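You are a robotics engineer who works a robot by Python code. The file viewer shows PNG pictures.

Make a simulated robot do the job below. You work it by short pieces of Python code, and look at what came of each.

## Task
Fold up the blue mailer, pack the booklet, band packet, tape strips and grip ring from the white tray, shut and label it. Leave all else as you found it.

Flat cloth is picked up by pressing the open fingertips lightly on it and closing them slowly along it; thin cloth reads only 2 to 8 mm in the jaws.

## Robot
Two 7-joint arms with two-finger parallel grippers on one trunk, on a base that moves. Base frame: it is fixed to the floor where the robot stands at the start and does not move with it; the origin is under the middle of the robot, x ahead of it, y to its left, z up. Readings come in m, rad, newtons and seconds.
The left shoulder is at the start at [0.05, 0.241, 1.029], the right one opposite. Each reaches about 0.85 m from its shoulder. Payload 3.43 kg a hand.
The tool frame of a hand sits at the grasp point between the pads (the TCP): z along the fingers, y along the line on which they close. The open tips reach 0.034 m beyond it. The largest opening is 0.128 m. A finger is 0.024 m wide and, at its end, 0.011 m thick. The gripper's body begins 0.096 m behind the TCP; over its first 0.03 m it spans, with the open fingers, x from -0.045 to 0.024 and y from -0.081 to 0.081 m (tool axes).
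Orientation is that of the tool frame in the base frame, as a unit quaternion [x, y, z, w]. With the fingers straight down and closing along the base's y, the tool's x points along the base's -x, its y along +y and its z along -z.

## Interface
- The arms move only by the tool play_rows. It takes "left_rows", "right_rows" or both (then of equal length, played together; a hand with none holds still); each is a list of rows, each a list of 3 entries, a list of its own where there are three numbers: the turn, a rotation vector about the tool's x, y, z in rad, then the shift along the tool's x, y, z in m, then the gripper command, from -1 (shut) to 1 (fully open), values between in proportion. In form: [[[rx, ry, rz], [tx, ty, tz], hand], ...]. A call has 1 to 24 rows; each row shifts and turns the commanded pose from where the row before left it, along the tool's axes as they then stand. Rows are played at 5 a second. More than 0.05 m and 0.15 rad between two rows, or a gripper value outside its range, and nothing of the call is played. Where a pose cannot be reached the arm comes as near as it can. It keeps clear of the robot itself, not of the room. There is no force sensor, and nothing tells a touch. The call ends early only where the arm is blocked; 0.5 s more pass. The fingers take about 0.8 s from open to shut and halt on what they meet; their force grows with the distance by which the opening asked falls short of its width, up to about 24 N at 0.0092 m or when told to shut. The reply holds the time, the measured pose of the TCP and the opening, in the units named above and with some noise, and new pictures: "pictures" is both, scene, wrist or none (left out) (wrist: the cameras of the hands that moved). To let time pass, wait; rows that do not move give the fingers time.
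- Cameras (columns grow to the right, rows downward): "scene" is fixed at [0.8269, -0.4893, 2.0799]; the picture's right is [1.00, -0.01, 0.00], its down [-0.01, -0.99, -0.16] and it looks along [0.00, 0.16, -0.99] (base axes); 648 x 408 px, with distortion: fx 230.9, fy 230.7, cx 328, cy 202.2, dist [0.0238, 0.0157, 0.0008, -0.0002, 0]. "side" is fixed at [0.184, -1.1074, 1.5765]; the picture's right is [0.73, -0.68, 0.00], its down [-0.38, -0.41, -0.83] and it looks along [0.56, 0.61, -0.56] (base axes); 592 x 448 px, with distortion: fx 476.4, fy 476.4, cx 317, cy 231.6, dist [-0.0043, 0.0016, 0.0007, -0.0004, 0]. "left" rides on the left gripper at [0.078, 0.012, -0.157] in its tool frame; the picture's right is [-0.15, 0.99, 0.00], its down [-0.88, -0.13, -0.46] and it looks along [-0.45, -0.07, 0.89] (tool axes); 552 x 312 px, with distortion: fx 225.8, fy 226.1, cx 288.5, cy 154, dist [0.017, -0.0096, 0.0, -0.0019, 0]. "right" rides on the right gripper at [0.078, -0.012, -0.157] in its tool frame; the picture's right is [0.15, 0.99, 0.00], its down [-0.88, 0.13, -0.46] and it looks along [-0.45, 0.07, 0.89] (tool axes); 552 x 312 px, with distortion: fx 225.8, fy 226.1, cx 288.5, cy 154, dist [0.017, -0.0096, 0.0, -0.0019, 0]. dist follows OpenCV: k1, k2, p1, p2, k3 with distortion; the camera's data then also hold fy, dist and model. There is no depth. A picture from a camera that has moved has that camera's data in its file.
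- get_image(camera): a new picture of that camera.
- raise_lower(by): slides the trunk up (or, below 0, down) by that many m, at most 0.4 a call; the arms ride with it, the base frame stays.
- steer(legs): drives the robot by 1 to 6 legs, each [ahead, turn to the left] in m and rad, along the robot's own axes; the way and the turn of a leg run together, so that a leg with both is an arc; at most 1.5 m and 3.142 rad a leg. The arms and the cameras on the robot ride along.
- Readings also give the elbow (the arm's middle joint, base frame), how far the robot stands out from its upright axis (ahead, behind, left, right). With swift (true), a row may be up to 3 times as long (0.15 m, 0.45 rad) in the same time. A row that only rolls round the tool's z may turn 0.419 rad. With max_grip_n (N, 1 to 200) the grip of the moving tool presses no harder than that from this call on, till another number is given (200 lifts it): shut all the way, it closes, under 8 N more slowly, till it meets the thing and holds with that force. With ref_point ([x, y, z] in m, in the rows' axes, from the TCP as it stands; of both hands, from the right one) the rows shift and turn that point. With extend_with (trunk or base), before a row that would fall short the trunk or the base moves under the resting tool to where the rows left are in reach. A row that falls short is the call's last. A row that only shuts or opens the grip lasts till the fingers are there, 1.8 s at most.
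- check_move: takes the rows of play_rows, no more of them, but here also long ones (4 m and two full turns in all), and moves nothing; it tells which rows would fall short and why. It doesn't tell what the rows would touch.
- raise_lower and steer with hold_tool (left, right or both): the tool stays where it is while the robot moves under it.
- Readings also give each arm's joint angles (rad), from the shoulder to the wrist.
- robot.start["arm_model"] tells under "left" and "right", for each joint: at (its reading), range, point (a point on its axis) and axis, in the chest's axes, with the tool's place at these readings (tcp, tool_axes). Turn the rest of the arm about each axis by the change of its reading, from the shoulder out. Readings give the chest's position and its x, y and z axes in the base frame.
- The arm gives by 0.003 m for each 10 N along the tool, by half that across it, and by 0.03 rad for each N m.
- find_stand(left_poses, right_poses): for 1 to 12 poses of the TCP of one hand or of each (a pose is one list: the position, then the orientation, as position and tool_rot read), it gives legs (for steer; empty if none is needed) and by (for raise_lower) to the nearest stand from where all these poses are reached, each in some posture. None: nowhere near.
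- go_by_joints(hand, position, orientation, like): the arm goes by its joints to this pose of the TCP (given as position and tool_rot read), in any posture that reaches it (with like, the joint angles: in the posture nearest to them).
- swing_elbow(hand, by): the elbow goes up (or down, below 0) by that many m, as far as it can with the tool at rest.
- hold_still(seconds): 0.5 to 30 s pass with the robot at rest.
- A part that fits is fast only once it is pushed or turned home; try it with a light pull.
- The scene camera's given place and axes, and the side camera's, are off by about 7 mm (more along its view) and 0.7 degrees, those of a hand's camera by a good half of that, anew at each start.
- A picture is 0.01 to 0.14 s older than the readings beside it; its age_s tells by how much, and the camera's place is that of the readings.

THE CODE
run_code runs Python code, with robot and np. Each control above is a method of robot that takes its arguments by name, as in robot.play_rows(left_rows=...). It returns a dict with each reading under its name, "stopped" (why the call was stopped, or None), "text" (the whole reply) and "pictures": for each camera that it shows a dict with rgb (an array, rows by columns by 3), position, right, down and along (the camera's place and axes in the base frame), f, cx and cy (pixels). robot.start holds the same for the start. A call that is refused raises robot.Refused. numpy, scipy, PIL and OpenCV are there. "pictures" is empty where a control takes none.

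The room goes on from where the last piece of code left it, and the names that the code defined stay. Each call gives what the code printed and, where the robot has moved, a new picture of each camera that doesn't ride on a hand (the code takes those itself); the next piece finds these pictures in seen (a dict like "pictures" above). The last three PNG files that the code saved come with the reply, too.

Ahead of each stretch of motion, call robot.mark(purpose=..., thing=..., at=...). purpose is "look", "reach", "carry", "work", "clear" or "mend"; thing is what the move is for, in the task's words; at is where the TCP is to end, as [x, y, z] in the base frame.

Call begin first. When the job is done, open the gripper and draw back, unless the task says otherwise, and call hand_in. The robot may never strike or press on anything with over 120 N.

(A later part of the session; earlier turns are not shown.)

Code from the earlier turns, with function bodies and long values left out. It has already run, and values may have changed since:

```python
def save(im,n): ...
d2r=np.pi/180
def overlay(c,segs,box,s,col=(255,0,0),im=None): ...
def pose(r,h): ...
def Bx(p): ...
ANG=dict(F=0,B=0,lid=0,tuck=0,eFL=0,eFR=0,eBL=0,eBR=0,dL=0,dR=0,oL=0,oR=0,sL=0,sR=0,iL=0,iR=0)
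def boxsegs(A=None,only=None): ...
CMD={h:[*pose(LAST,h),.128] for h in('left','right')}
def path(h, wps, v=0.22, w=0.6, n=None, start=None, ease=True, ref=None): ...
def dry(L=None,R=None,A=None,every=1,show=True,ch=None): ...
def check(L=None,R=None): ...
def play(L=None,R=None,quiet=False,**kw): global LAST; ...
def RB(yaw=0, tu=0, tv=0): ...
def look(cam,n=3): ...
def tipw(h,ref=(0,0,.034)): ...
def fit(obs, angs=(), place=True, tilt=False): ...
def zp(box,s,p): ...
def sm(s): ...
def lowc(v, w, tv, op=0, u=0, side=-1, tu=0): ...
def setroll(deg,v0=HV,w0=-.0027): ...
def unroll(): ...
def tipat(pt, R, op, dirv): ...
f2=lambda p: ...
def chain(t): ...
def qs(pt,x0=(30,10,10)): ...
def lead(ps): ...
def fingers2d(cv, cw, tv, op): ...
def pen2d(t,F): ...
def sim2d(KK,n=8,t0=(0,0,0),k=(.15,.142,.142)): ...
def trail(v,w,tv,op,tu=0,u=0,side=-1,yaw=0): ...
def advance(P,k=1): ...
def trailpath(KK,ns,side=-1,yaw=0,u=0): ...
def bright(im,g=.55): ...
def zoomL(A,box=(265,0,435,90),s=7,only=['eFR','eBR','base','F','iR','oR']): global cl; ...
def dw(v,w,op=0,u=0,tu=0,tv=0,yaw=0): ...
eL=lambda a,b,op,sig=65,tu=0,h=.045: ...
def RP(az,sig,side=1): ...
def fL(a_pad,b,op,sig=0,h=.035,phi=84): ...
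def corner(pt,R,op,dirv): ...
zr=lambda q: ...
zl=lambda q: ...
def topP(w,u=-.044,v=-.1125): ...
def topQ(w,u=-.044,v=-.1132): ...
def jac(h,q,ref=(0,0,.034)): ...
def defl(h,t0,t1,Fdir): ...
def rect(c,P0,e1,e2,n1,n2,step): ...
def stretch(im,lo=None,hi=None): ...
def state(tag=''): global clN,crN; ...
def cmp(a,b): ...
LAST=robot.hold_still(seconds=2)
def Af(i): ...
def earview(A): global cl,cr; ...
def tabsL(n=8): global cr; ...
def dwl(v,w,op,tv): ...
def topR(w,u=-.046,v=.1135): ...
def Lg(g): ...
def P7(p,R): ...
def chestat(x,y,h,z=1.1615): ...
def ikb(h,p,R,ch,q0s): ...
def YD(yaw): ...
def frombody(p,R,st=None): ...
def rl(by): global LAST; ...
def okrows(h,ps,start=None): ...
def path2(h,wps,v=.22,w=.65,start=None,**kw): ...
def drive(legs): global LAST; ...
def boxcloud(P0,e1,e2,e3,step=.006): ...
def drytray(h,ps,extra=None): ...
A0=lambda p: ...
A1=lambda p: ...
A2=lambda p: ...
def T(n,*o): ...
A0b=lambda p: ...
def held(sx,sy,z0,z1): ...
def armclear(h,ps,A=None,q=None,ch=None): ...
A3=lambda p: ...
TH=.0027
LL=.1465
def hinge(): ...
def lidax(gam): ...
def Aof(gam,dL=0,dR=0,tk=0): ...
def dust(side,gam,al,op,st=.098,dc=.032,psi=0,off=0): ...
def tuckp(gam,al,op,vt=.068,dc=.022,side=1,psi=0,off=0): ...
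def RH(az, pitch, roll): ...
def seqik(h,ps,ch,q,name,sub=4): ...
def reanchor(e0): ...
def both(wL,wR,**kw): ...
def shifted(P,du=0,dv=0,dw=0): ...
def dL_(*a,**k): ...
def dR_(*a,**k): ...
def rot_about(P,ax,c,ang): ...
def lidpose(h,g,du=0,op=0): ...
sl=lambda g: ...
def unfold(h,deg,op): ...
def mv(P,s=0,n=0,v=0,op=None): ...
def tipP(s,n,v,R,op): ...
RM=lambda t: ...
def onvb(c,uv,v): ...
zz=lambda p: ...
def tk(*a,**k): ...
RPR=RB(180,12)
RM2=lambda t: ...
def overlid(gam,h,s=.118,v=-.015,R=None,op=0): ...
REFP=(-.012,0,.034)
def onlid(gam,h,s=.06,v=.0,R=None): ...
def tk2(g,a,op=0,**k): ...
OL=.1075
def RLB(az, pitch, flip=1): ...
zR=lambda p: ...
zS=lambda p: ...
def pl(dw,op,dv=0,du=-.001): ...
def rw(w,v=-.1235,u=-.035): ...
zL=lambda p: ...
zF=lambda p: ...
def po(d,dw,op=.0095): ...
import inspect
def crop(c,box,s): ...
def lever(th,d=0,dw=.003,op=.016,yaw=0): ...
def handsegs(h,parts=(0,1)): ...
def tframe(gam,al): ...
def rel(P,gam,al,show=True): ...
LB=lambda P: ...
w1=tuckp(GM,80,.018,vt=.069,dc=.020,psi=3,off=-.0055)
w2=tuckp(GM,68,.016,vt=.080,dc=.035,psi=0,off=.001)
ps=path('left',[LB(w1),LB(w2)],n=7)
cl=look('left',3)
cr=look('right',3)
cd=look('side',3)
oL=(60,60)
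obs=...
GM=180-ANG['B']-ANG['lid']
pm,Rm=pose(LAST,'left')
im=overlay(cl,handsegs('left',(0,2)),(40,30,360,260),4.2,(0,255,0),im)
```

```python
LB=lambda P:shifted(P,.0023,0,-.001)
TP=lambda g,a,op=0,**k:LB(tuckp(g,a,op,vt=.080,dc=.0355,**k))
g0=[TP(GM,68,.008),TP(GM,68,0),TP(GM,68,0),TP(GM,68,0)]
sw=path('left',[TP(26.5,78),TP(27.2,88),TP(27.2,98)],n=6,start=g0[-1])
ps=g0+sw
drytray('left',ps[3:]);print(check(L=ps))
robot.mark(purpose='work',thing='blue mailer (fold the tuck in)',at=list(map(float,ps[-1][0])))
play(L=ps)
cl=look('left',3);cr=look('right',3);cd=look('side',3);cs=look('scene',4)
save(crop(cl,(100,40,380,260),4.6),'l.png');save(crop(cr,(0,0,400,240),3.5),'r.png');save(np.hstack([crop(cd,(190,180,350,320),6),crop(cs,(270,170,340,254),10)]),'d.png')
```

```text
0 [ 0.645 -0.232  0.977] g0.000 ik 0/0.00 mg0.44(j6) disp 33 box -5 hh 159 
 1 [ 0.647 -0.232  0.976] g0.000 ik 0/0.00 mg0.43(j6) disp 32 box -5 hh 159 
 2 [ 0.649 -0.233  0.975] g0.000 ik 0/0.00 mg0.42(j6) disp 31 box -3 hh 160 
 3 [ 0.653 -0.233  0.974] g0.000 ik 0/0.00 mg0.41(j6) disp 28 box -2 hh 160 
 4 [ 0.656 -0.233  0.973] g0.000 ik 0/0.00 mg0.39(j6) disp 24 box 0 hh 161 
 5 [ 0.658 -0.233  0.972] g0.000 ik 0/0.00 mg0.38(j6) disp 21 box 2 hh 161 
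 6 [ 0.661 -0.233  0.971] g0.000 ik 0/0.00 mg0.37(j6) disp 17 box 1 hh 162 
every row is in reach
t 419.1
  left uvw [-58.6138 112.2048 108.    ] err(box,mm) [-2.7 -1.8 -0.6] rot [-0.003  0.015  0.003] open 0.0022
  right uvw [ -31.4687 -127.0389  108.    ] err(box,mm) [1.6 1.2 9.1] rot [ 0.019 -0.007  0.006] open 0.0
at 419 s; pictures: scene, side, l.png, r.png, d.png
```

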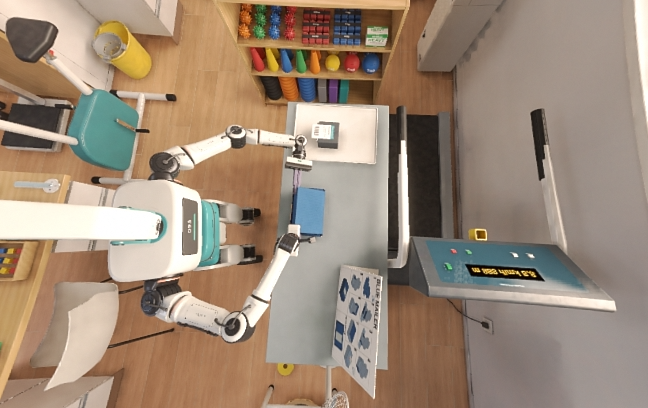

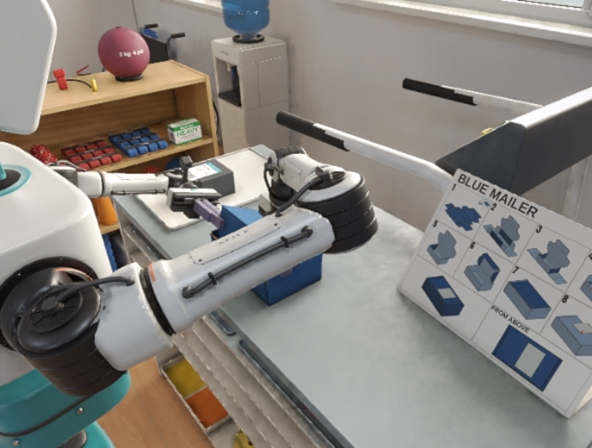

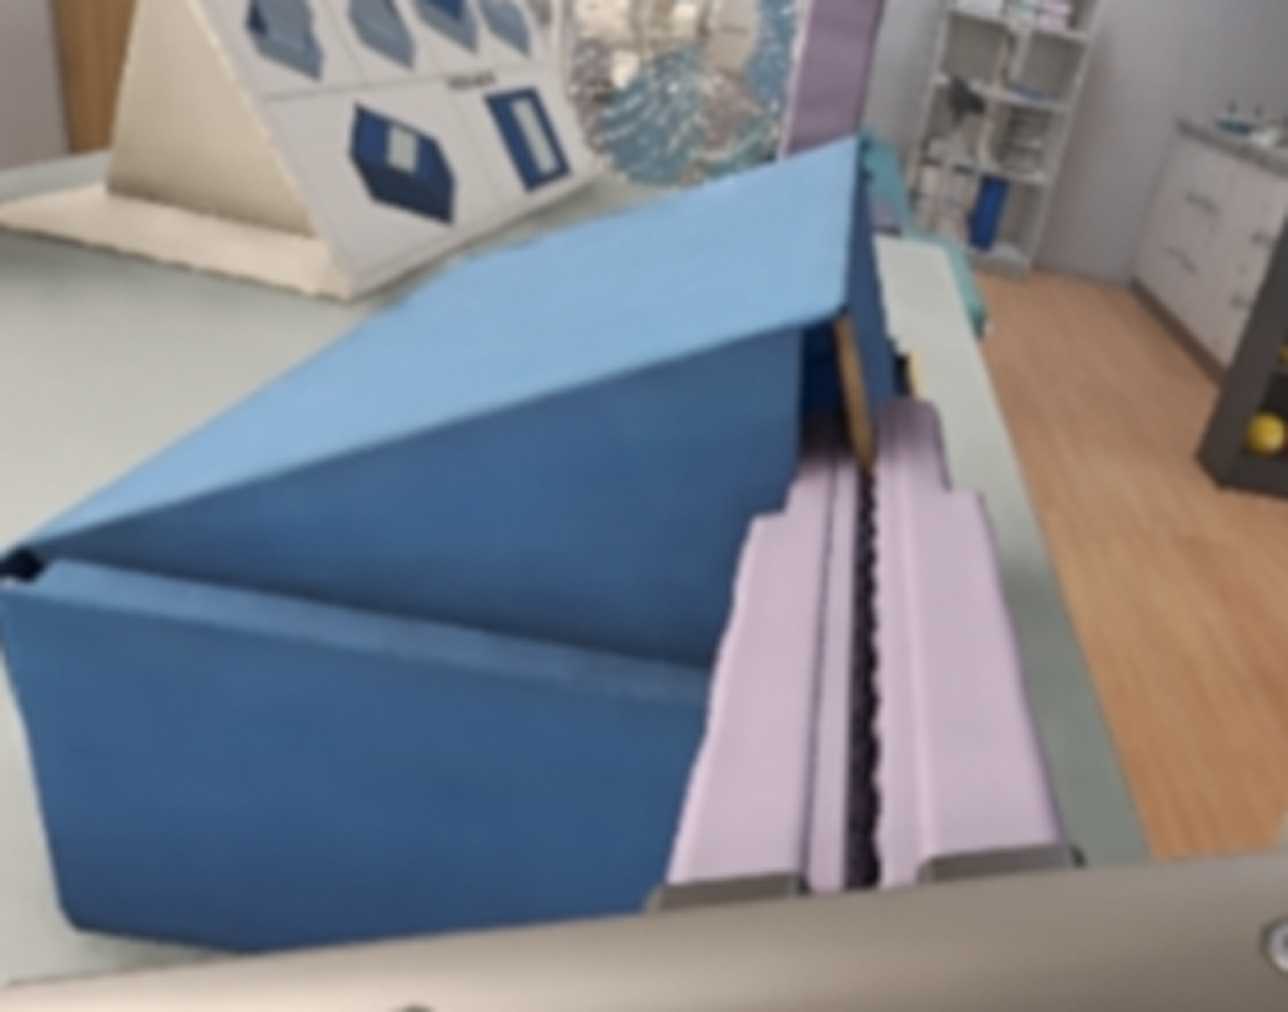

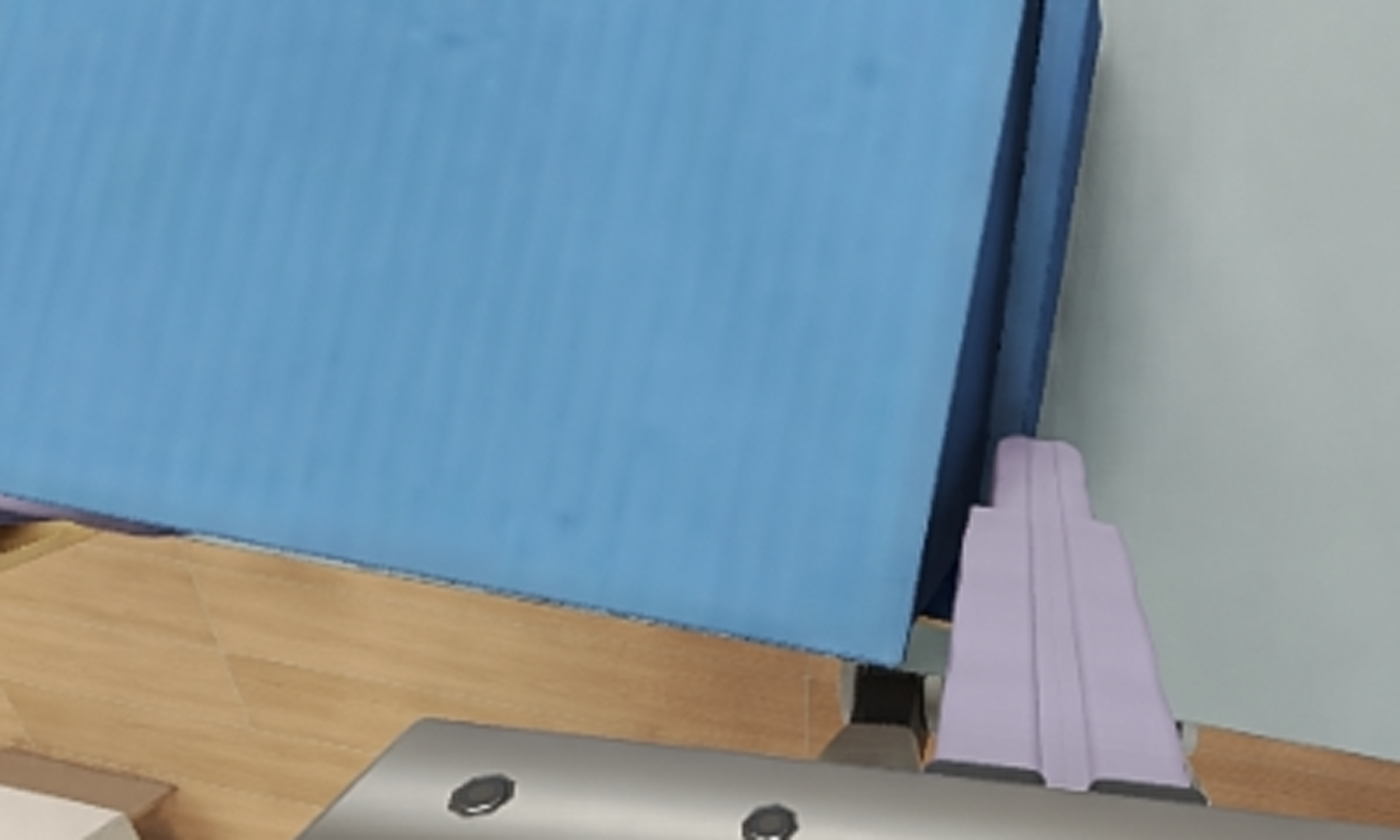

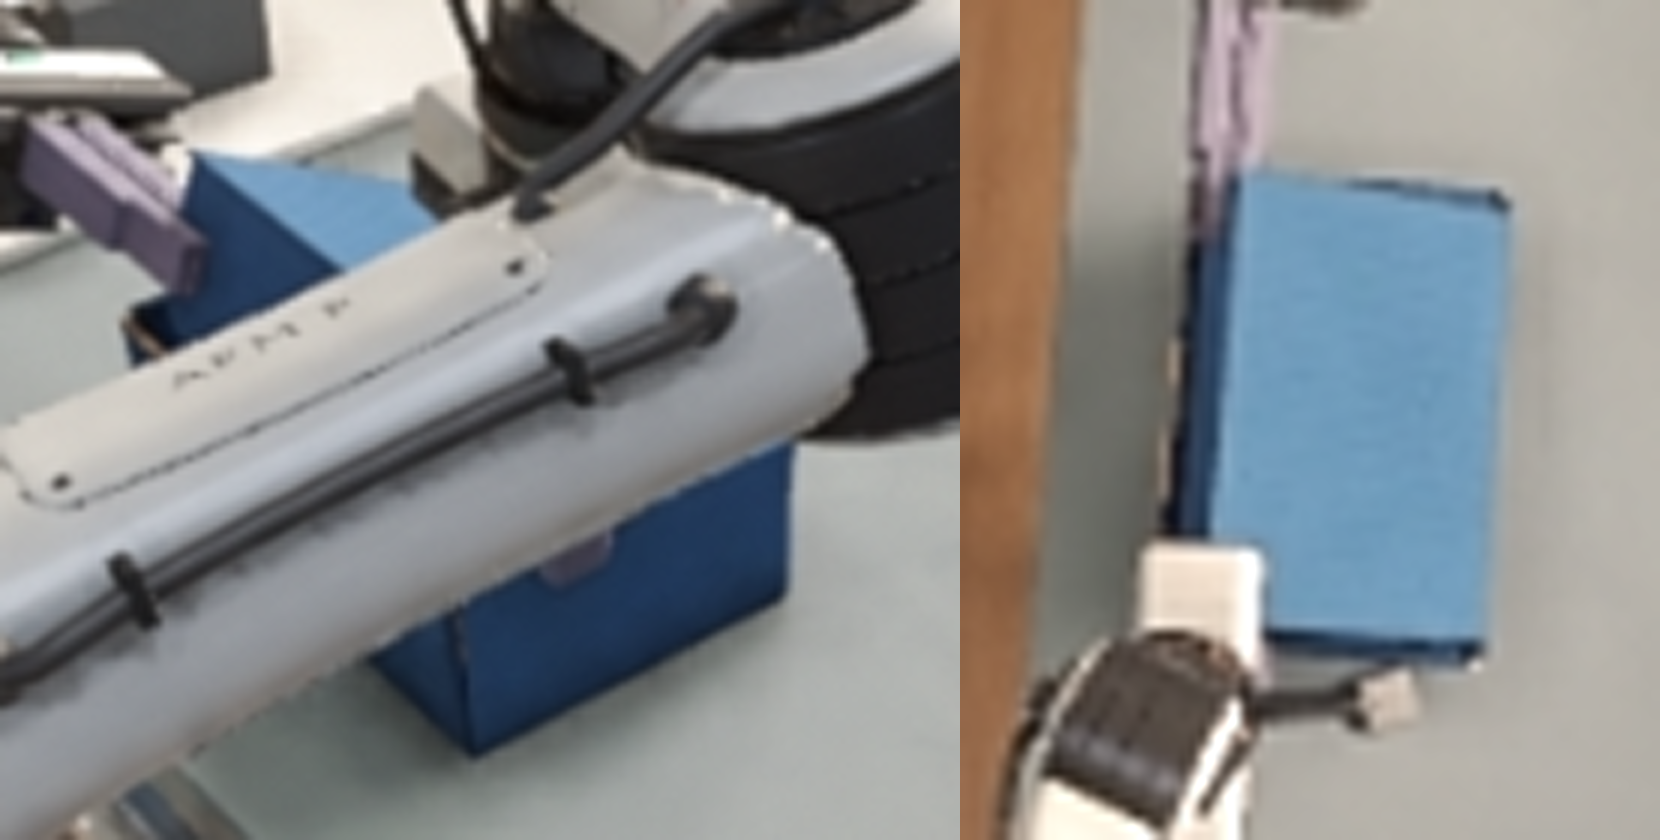

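```python
ps=path('left',[TP(24.5,97.5),TP(22.5,95.5),TP(20.3,92.5)],n=5)
drytray('left',ps);print(check(L=ps))
robot.mark(purpose='work',thing='blue mailer (tuck into the front wall)',at=list(map(float,ps[-1][0])))
play(L=ps)
cl=look('left',3);cr=look('right',3);cd=look('side',3);cs=look('scene',4)
save(crop(cl,(100,40,380,260),4.6),'l.png');save(crop(cl,(250,70,320,180),10),'l2.png');save(np.hstack([crop(cd,(190,180,350,320),6),crop(cs,(270,170,340,254),10)]),'d.png')
```

```text
0 [ 0.66  -0.233  0.97 ] g0.000 ik 0/0.00 mg0.37(j6) disp 17 box 1 hh 163 
 1 [ 0.66  -0.233  0.967] g0.000 ik 0/0.00 mg0.37(j6) disp 17 box 2 hh 164 
 2 [ 0.658 -0.233  0.963] g0.000 ik 0/0.00 mg0.37(j6) disp 16 box 3 hh 166 
 3 [ 0.656 -0.233  0.958] g0.000 ik 0/0.00 mg0.37(j6) disp 17 box 4 hh 169 
 4 [ 0.654 -0.233  0.954] g0.000 ik 0/0.00 mg0.37(j6) disp 18 box 1 hh 171 
every row is in reach
t 420.4
  left uvw [-63.971  111.2988  93.8   ] err(box,mm) [-1.7 -2.7  1.7] rot [-0.005  0.005 -0.003] open 0.0022
  right uvw [ -31.5742 -126.9447  108.    ] err(box,mm) [1.5 1.3 9.1] rot [ 0.019 -0.007  0.004] open 0.0
at 420 s; pictures: scene, side, l.png, l2.png, d.png
```

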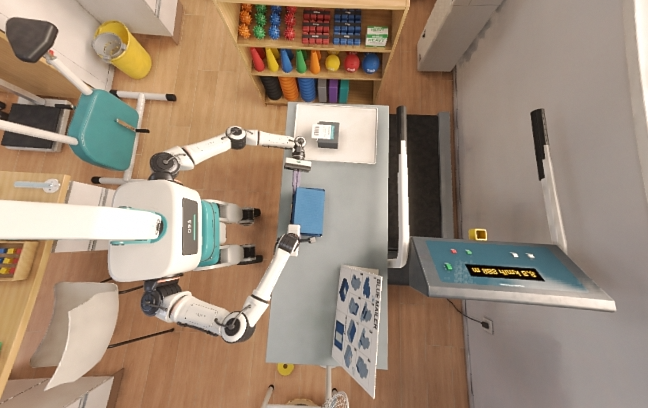

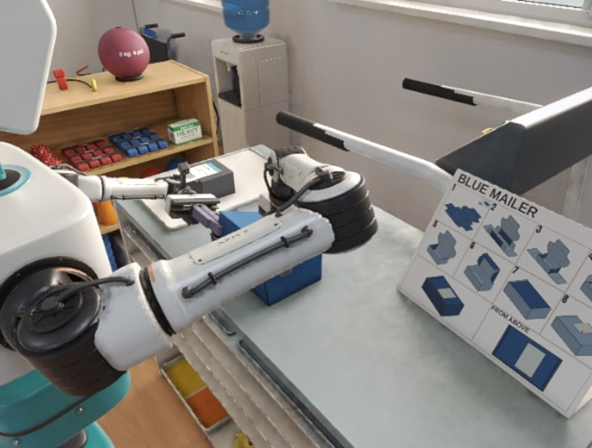

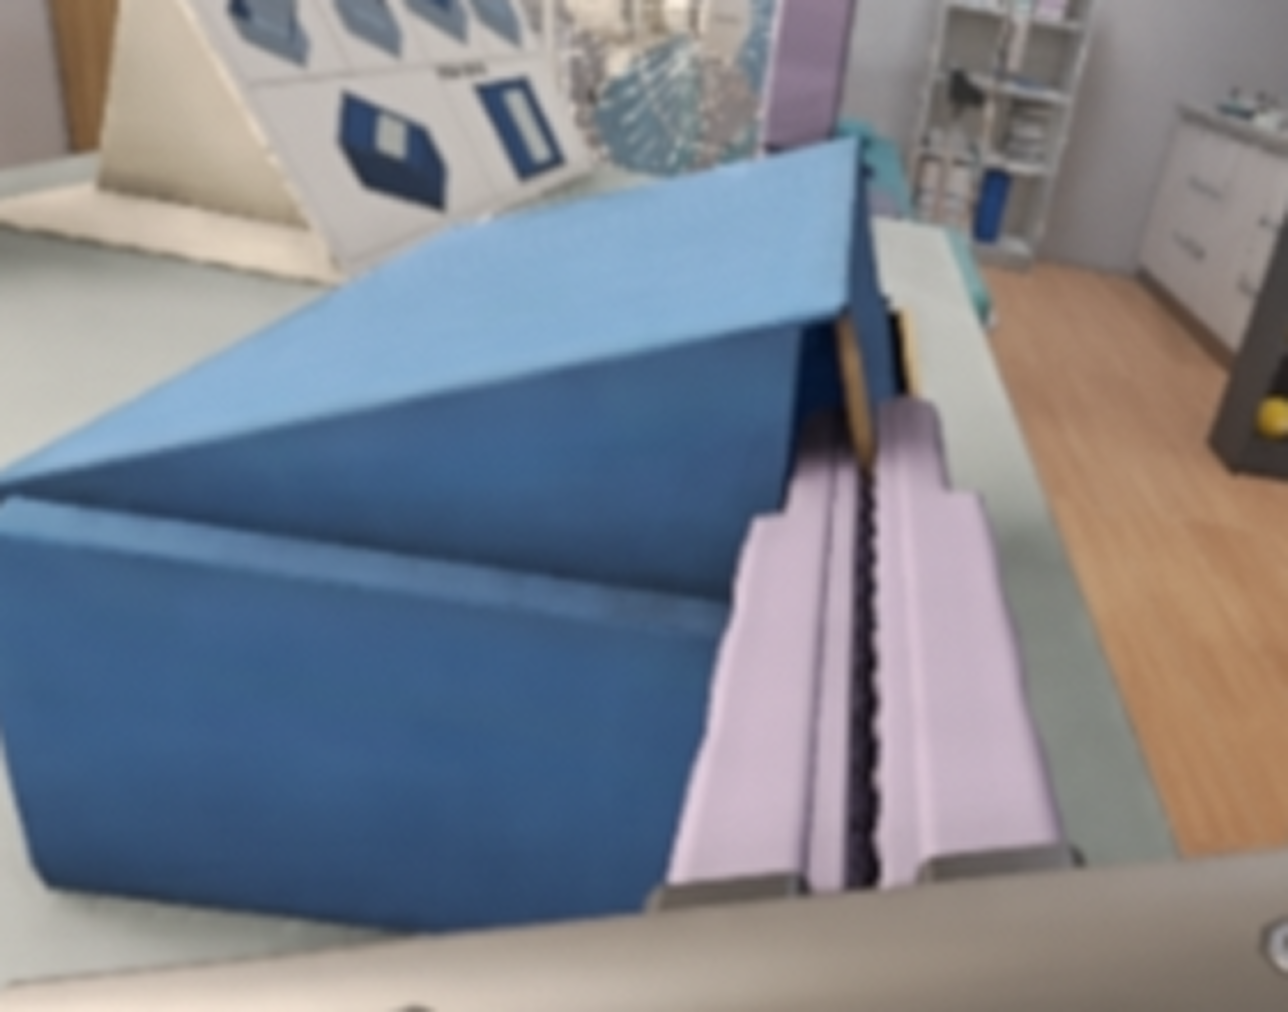

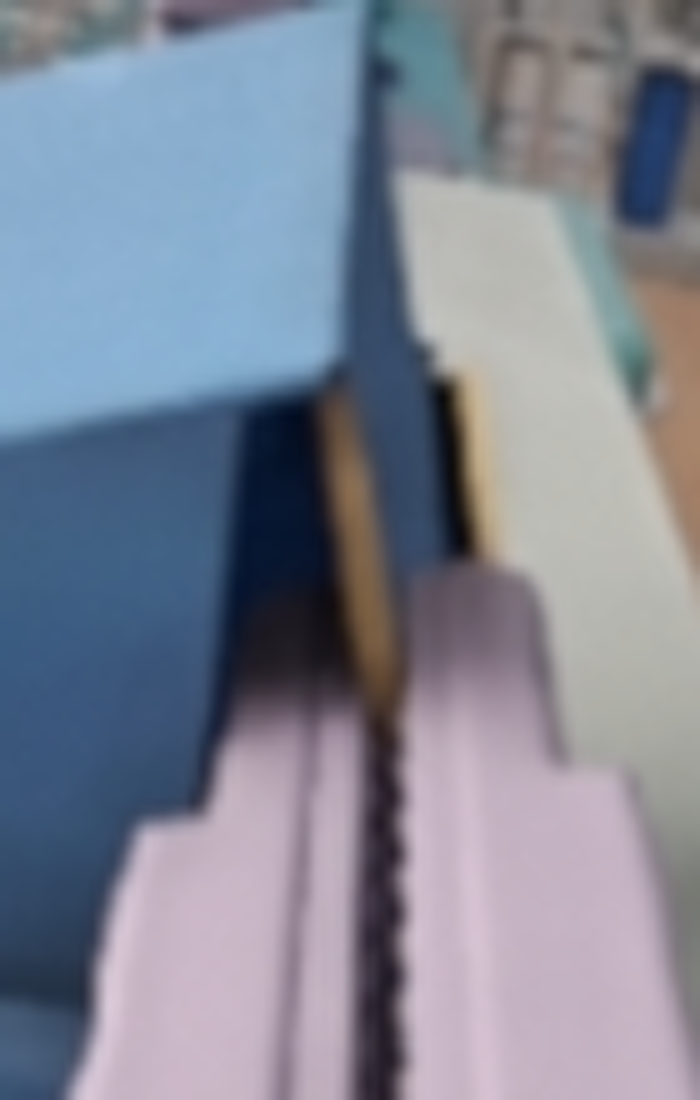

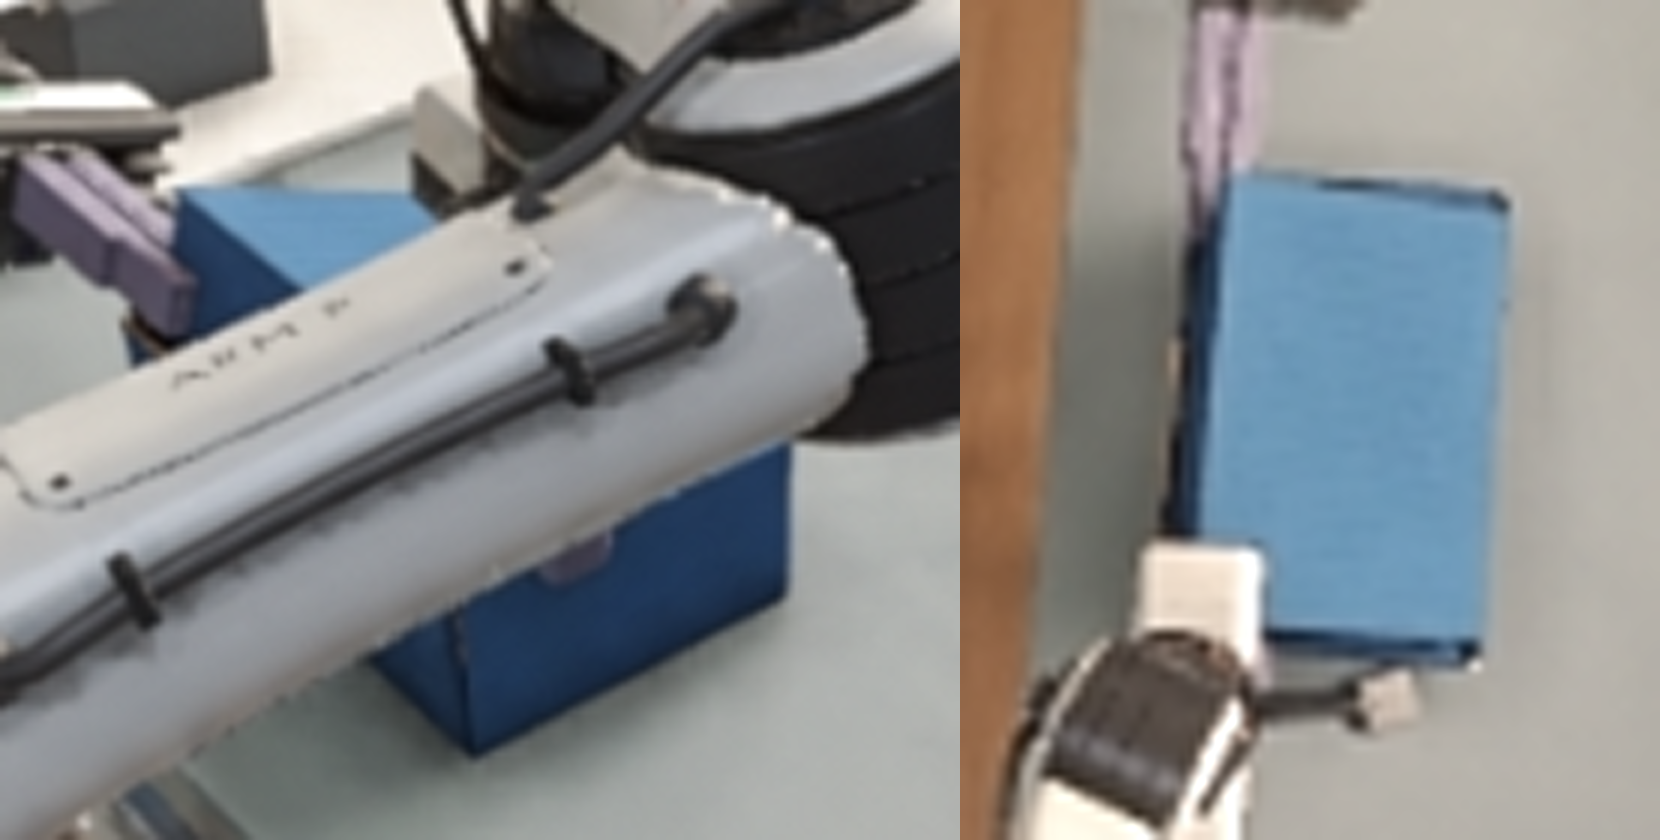

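```python
Pc=list(CMD['left']);yo=Pc[1][:,1];zo=Pc[1][:,2];print(yo,zo)
pm,Rm=pose(LAST,'left');piv=Pc[0]+zo*.004
def outp(d,yaw,op=.0075,dw=0):
    P=[Pc[0]+yo*((op-.0022)/2-.0005)-zo*d+np.array([0,0,dw]),Pc[1],op]
    return rot_about(P,[0,0,1],piv,yaw*d2r)
ps=[outp(0,0),outp(0,0),outp(0,0)]+path('left',[outp(.015,1.5),outp(.04,5,dw=.002)],n=5,start=outp(0,0))
drytray('left',ps[2:]);print(check(L=ps))
robot.mark(purpose='clear',thing='blue mailer (let go of the tuck)',at=list(map(float,ps[-1][0])))
play(L=ps)
cl=look('left',3);cr=look('right',3);cd=look('side',3);cs=look('scene',4)
save(crop(cl,(100,40,380,260),4.6),'l.png');save(crop(cr,(0,0,400,240),3.5),'r.png');save(np.hstack([crop(cd,(190,180,350,320),6),crop(cs,(270,170,340,254),10)]),'d.png')
```

```text
[-0.9506  0.0541  0.3057] [-0.0569 -0.9984  0.    ]
 0 [ 0.652 -0.233  0.955] g0.007 ik 0/0.00 mg0.37(j6) disp 20 box 0 hh 170 
 1 [ 0.653 -0.226  0.955] g0.007 ik 0/0.00 mg0.37(j6) disp 23 box 0 hh 176 
 2 [ 0.653 -0.217  0.955] g0.007 ik 0/0.00 mg0.37(j6) disp 27 box 0 hh 183 
 3 [ 0.652 -0.208  0.955] g0.007 ik 0/0.00 mg0.37(j6) disp 33 box 1 hh 191 
 4 [ 0.652 -0.2    0.956] g0.007 ik 0/0.00 mg0.38(j6) disp 39 box 1 hh 197 
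 5 [ 0.651 -0.193  0.957] g0.007 ik 0/0.00 mg0.39(j6) disp 44 box 4 hh 203 
every row is in reach
t 422.4
  left uvw [-68.8433 152.8891  94.9   ] err(box,mm) [-0.7 -0.8  0.1] rot [-0.004  0.002 -0.005] open 0.0079
  right uvw [ -31.5742 -126.9447  108.1   ] err(box,mm) [1.5 1.3 9.2] rot [ 0.019 -0.009  0.004] open 0.0
at 422 s; pictures: scene, side, l.png, r.png, d.png
```

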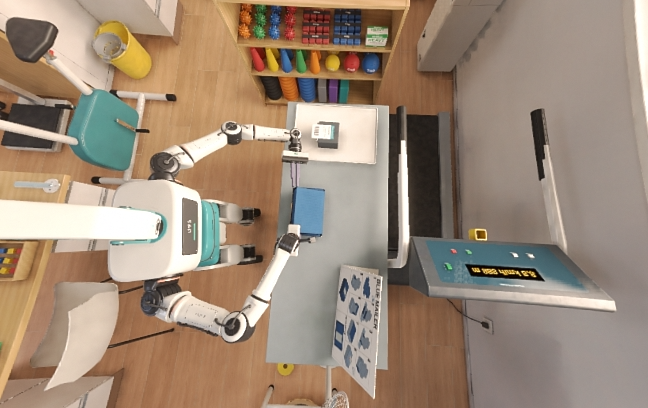

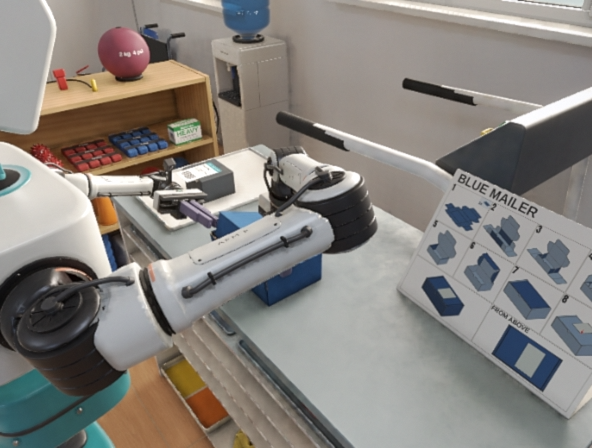

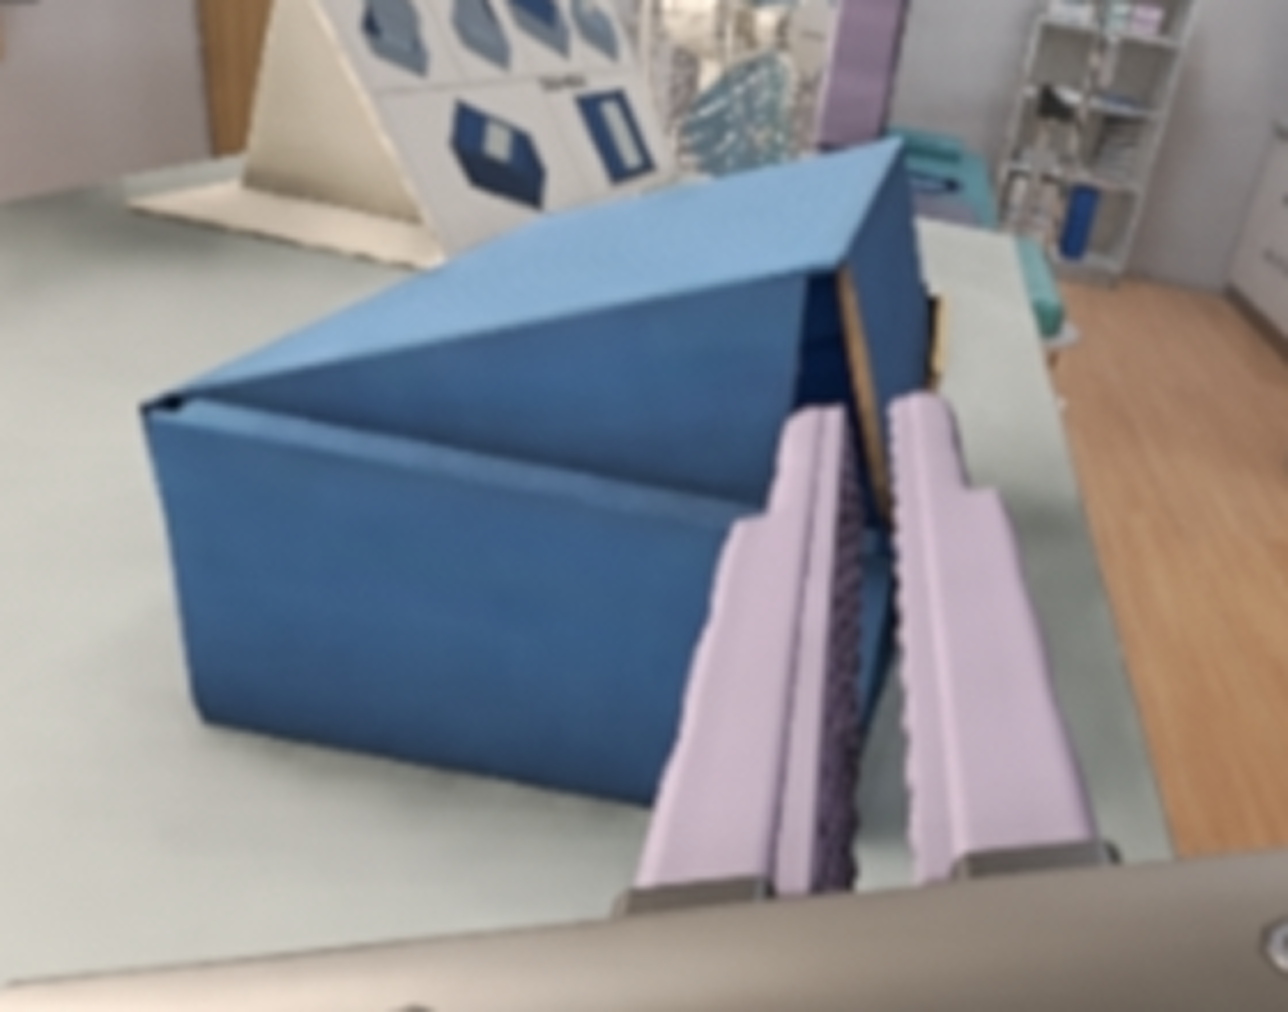

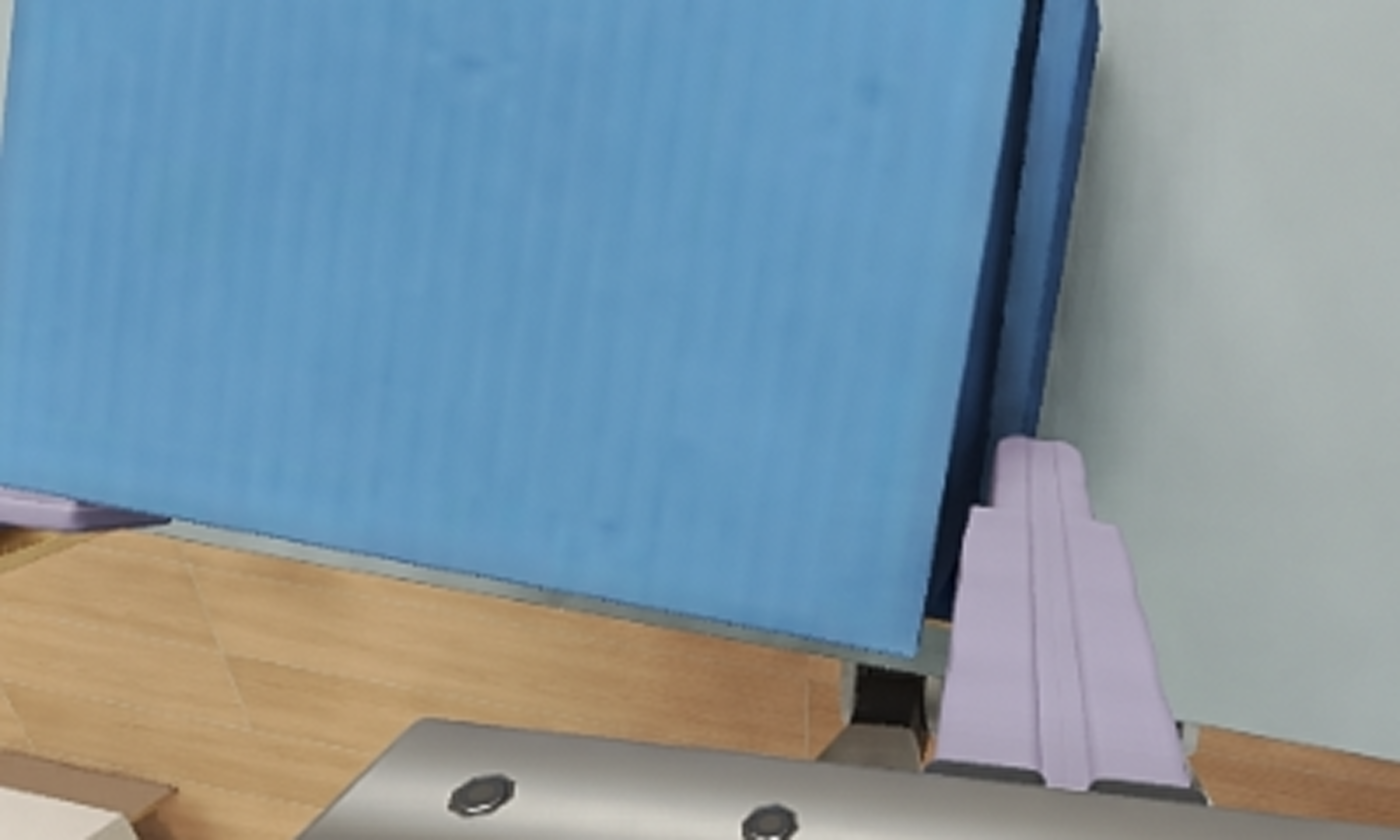

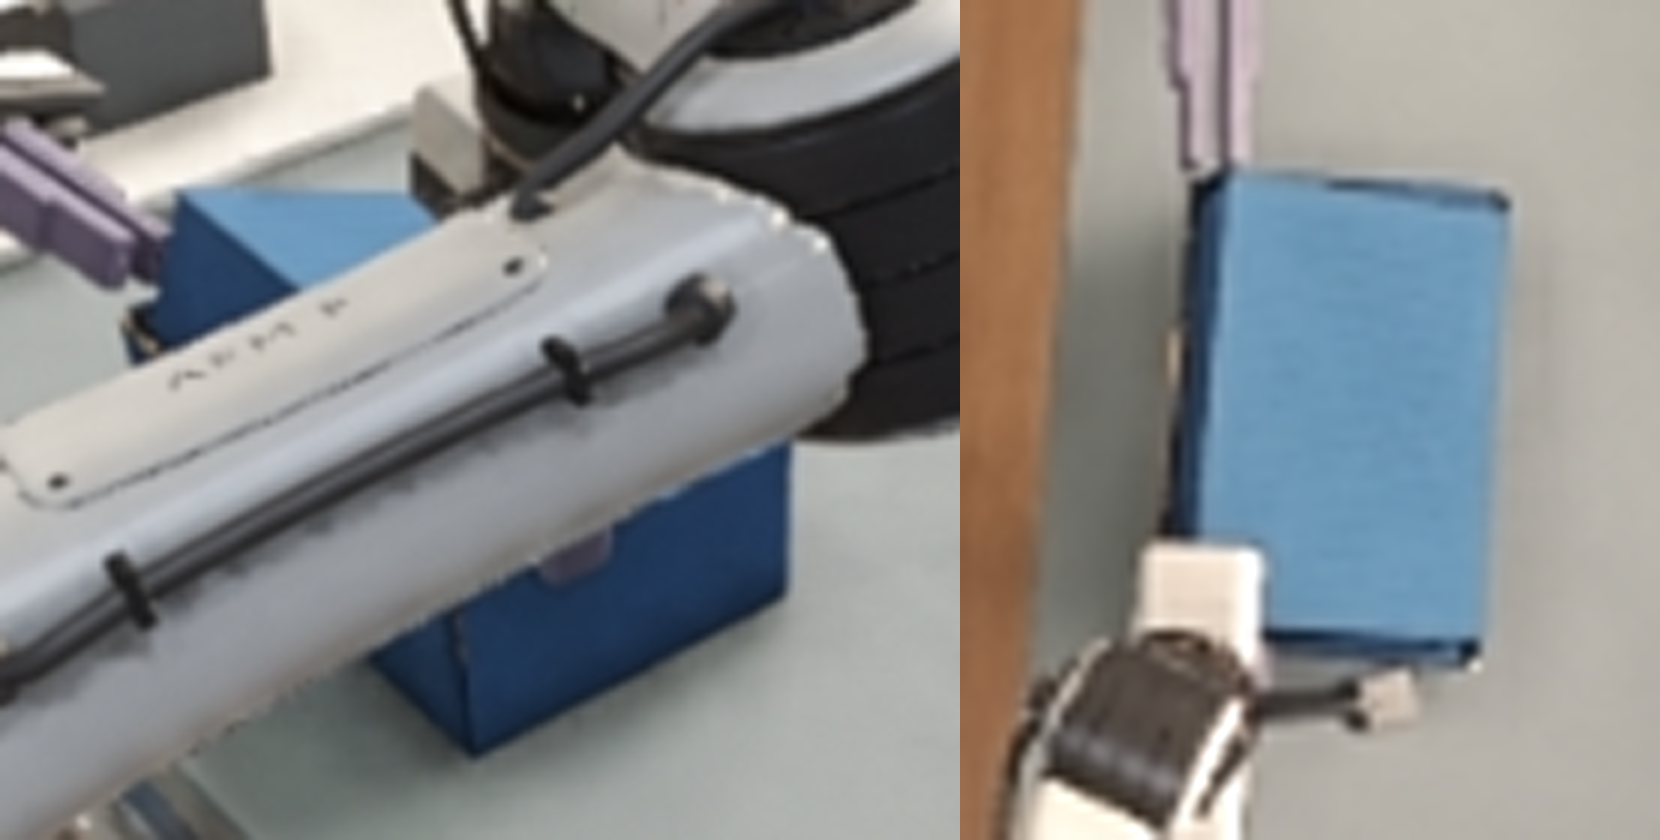

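```python
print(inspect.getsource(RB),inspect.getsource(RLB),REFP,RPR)
ANG['tuck']=91;ANG['lid']=180-ANG['B']-20.3
oL=(100,40)
obs=[(cl,'lid',(.297,OL,-TH),zp(oL,4.6,(838,263))),(cl,'lid',(.297,-OL,-TH),zp(oL,4.6,(900,139))),(cr,'lid',(.297,-OL,-TH),zp((0,0),3.5,(918,656))),(cd,'lid',(.297,OL,-TH),zp((190,180),6,(176,190)))]
fit(obs,angs=('lid',),place=False);GM=180-ANG['B']-ANG['lid'];print('gam',GM,hinge())
print(tipw('right'))
```

```text
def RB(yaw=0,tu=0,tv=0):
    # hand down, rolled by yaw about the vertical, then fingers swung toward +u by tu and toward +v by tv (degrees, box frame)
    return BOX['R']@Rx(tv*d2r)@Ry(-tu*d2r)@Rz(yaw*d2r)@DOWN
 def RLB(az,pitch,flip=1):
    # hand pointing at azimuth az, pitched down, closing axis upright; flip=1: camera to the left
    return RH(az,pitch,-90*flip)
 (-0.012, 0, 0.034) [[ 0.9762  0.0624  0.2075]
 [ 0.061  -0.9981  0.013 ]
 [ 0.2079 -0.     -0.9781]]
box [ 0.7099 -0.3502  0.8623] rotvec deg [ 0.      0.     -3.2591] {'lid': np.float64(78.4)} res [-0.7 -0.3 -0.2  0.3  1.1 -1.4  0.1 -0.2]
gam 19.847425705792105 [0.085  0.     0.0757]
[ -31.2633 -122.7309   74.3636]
at 422 s; pictures: none, as the robot has not moved
```

```python
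RPR=RB(180,4);P0=list(CMD['right'])
up=shifted(P0,0,-.004,.03);up2=[shifted(P0,-.004,-.002,.072)[0],RB(180,2,3),0]
a=path2('right',[up,up2,onlid(20,.022,s=.125,v=-.085),onlid(20,.006,s=.125,v=-.055)],v=.16,ref=REFP)
b=path('right',[onlid(20,0,s=.125,v=-.055)]+[onlid(g,-.0042*(1-g/20),s=.125,v=-.055) for g in (15,10,5,0)],n=8,start=a[-1],ref=REFP)
ps=a+b
dry(R=a,A=Aof(GM,90,90,91));print(check(R=ps));print(Bx(ps[-1][0]+ps[-1][1]@np.array(REFP)))
```

```text
0 | r ik 0/0.00 mg0.68(j6) z88 card258 oR:11 sR:11 dR:12 | hh 217
 1 | r ik 0/0.00 mg0.60(j6) z117 card271 dR:12 lid:12 tuck:18 | hh 230
 2 | r ik 0/0.00 mg0.55(j6) z140 card283 lid:18 dR:19 | hh 238
 3 | r ik 0/0.00 mg0.53(j6) z145 card289  | hh 214
 4 | r ik 0/0.00 mg0.52(j6) z143 card300  | hh 190
 5 | r ik 0/0.00 mg0.52(j2) z129 card306 lid:9 | hh 168
every row is in reach
[-0.04   -0.055   0.0742]
at 422 s; pictures: scene, side
```

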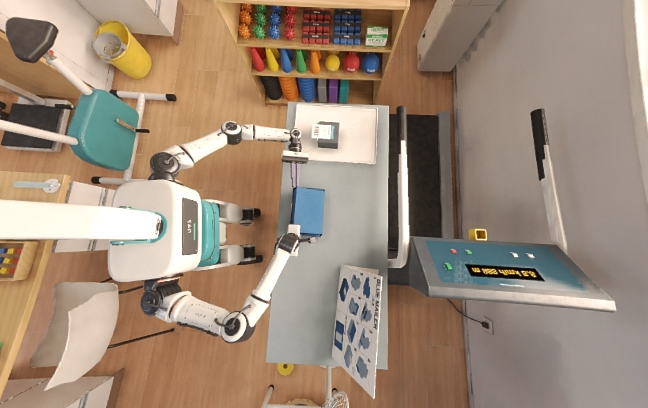

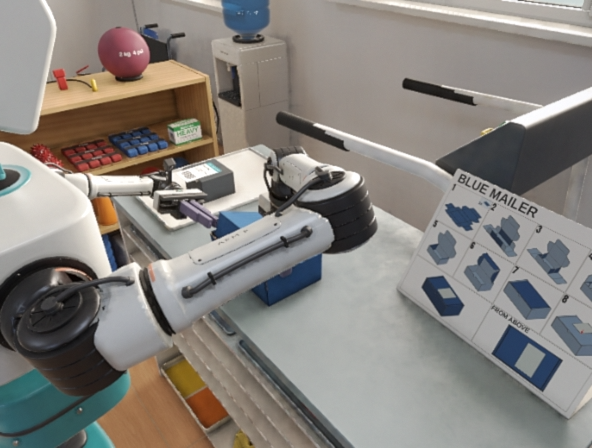

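```python
a=path('right',[up,up2,onlid(20,.022,s=.125,v=-.085),onlid(20,.006,s=.125,v=-.055)],n=8,ref=REFP)
robot.mark(purpose='work',thing='blue mailer (press the lid shut)',at=list(map(float,b[-1][0])))
play(R=a+b)
print(tipw('right',REFP))
cl=look('left',3);cr=look('right',3);cd=look('side',3);cs=look('scene',4)
save(crop(cl,(100,40,380,260),4.6),'l.png');save(crop(cr,(0,0,552,312),2.5),'r.png');save(np.hstack([crop(cd,(190,180,350,320),6),crop(cs,(270,170,340,254),10)]),'d.png')
```

```text
t 426.0
  left uvw [-68.2986 152.1188  94.3   ] err(box,mm) [-0.2 -1.5 -0.5] rot [-0.005  0.004 -0.004] open 0.0079
  right uvw [-30.5132 -55.8695 108.    ] err(box,mm) [-0.1 -0.9 -1. ] rot [ 0.002 -0.     0.001] open 0.0
[-40.1062 -55.8101  73.2441]
at 426 s; pictures: scene, side, l.png, r.png, d.png
```

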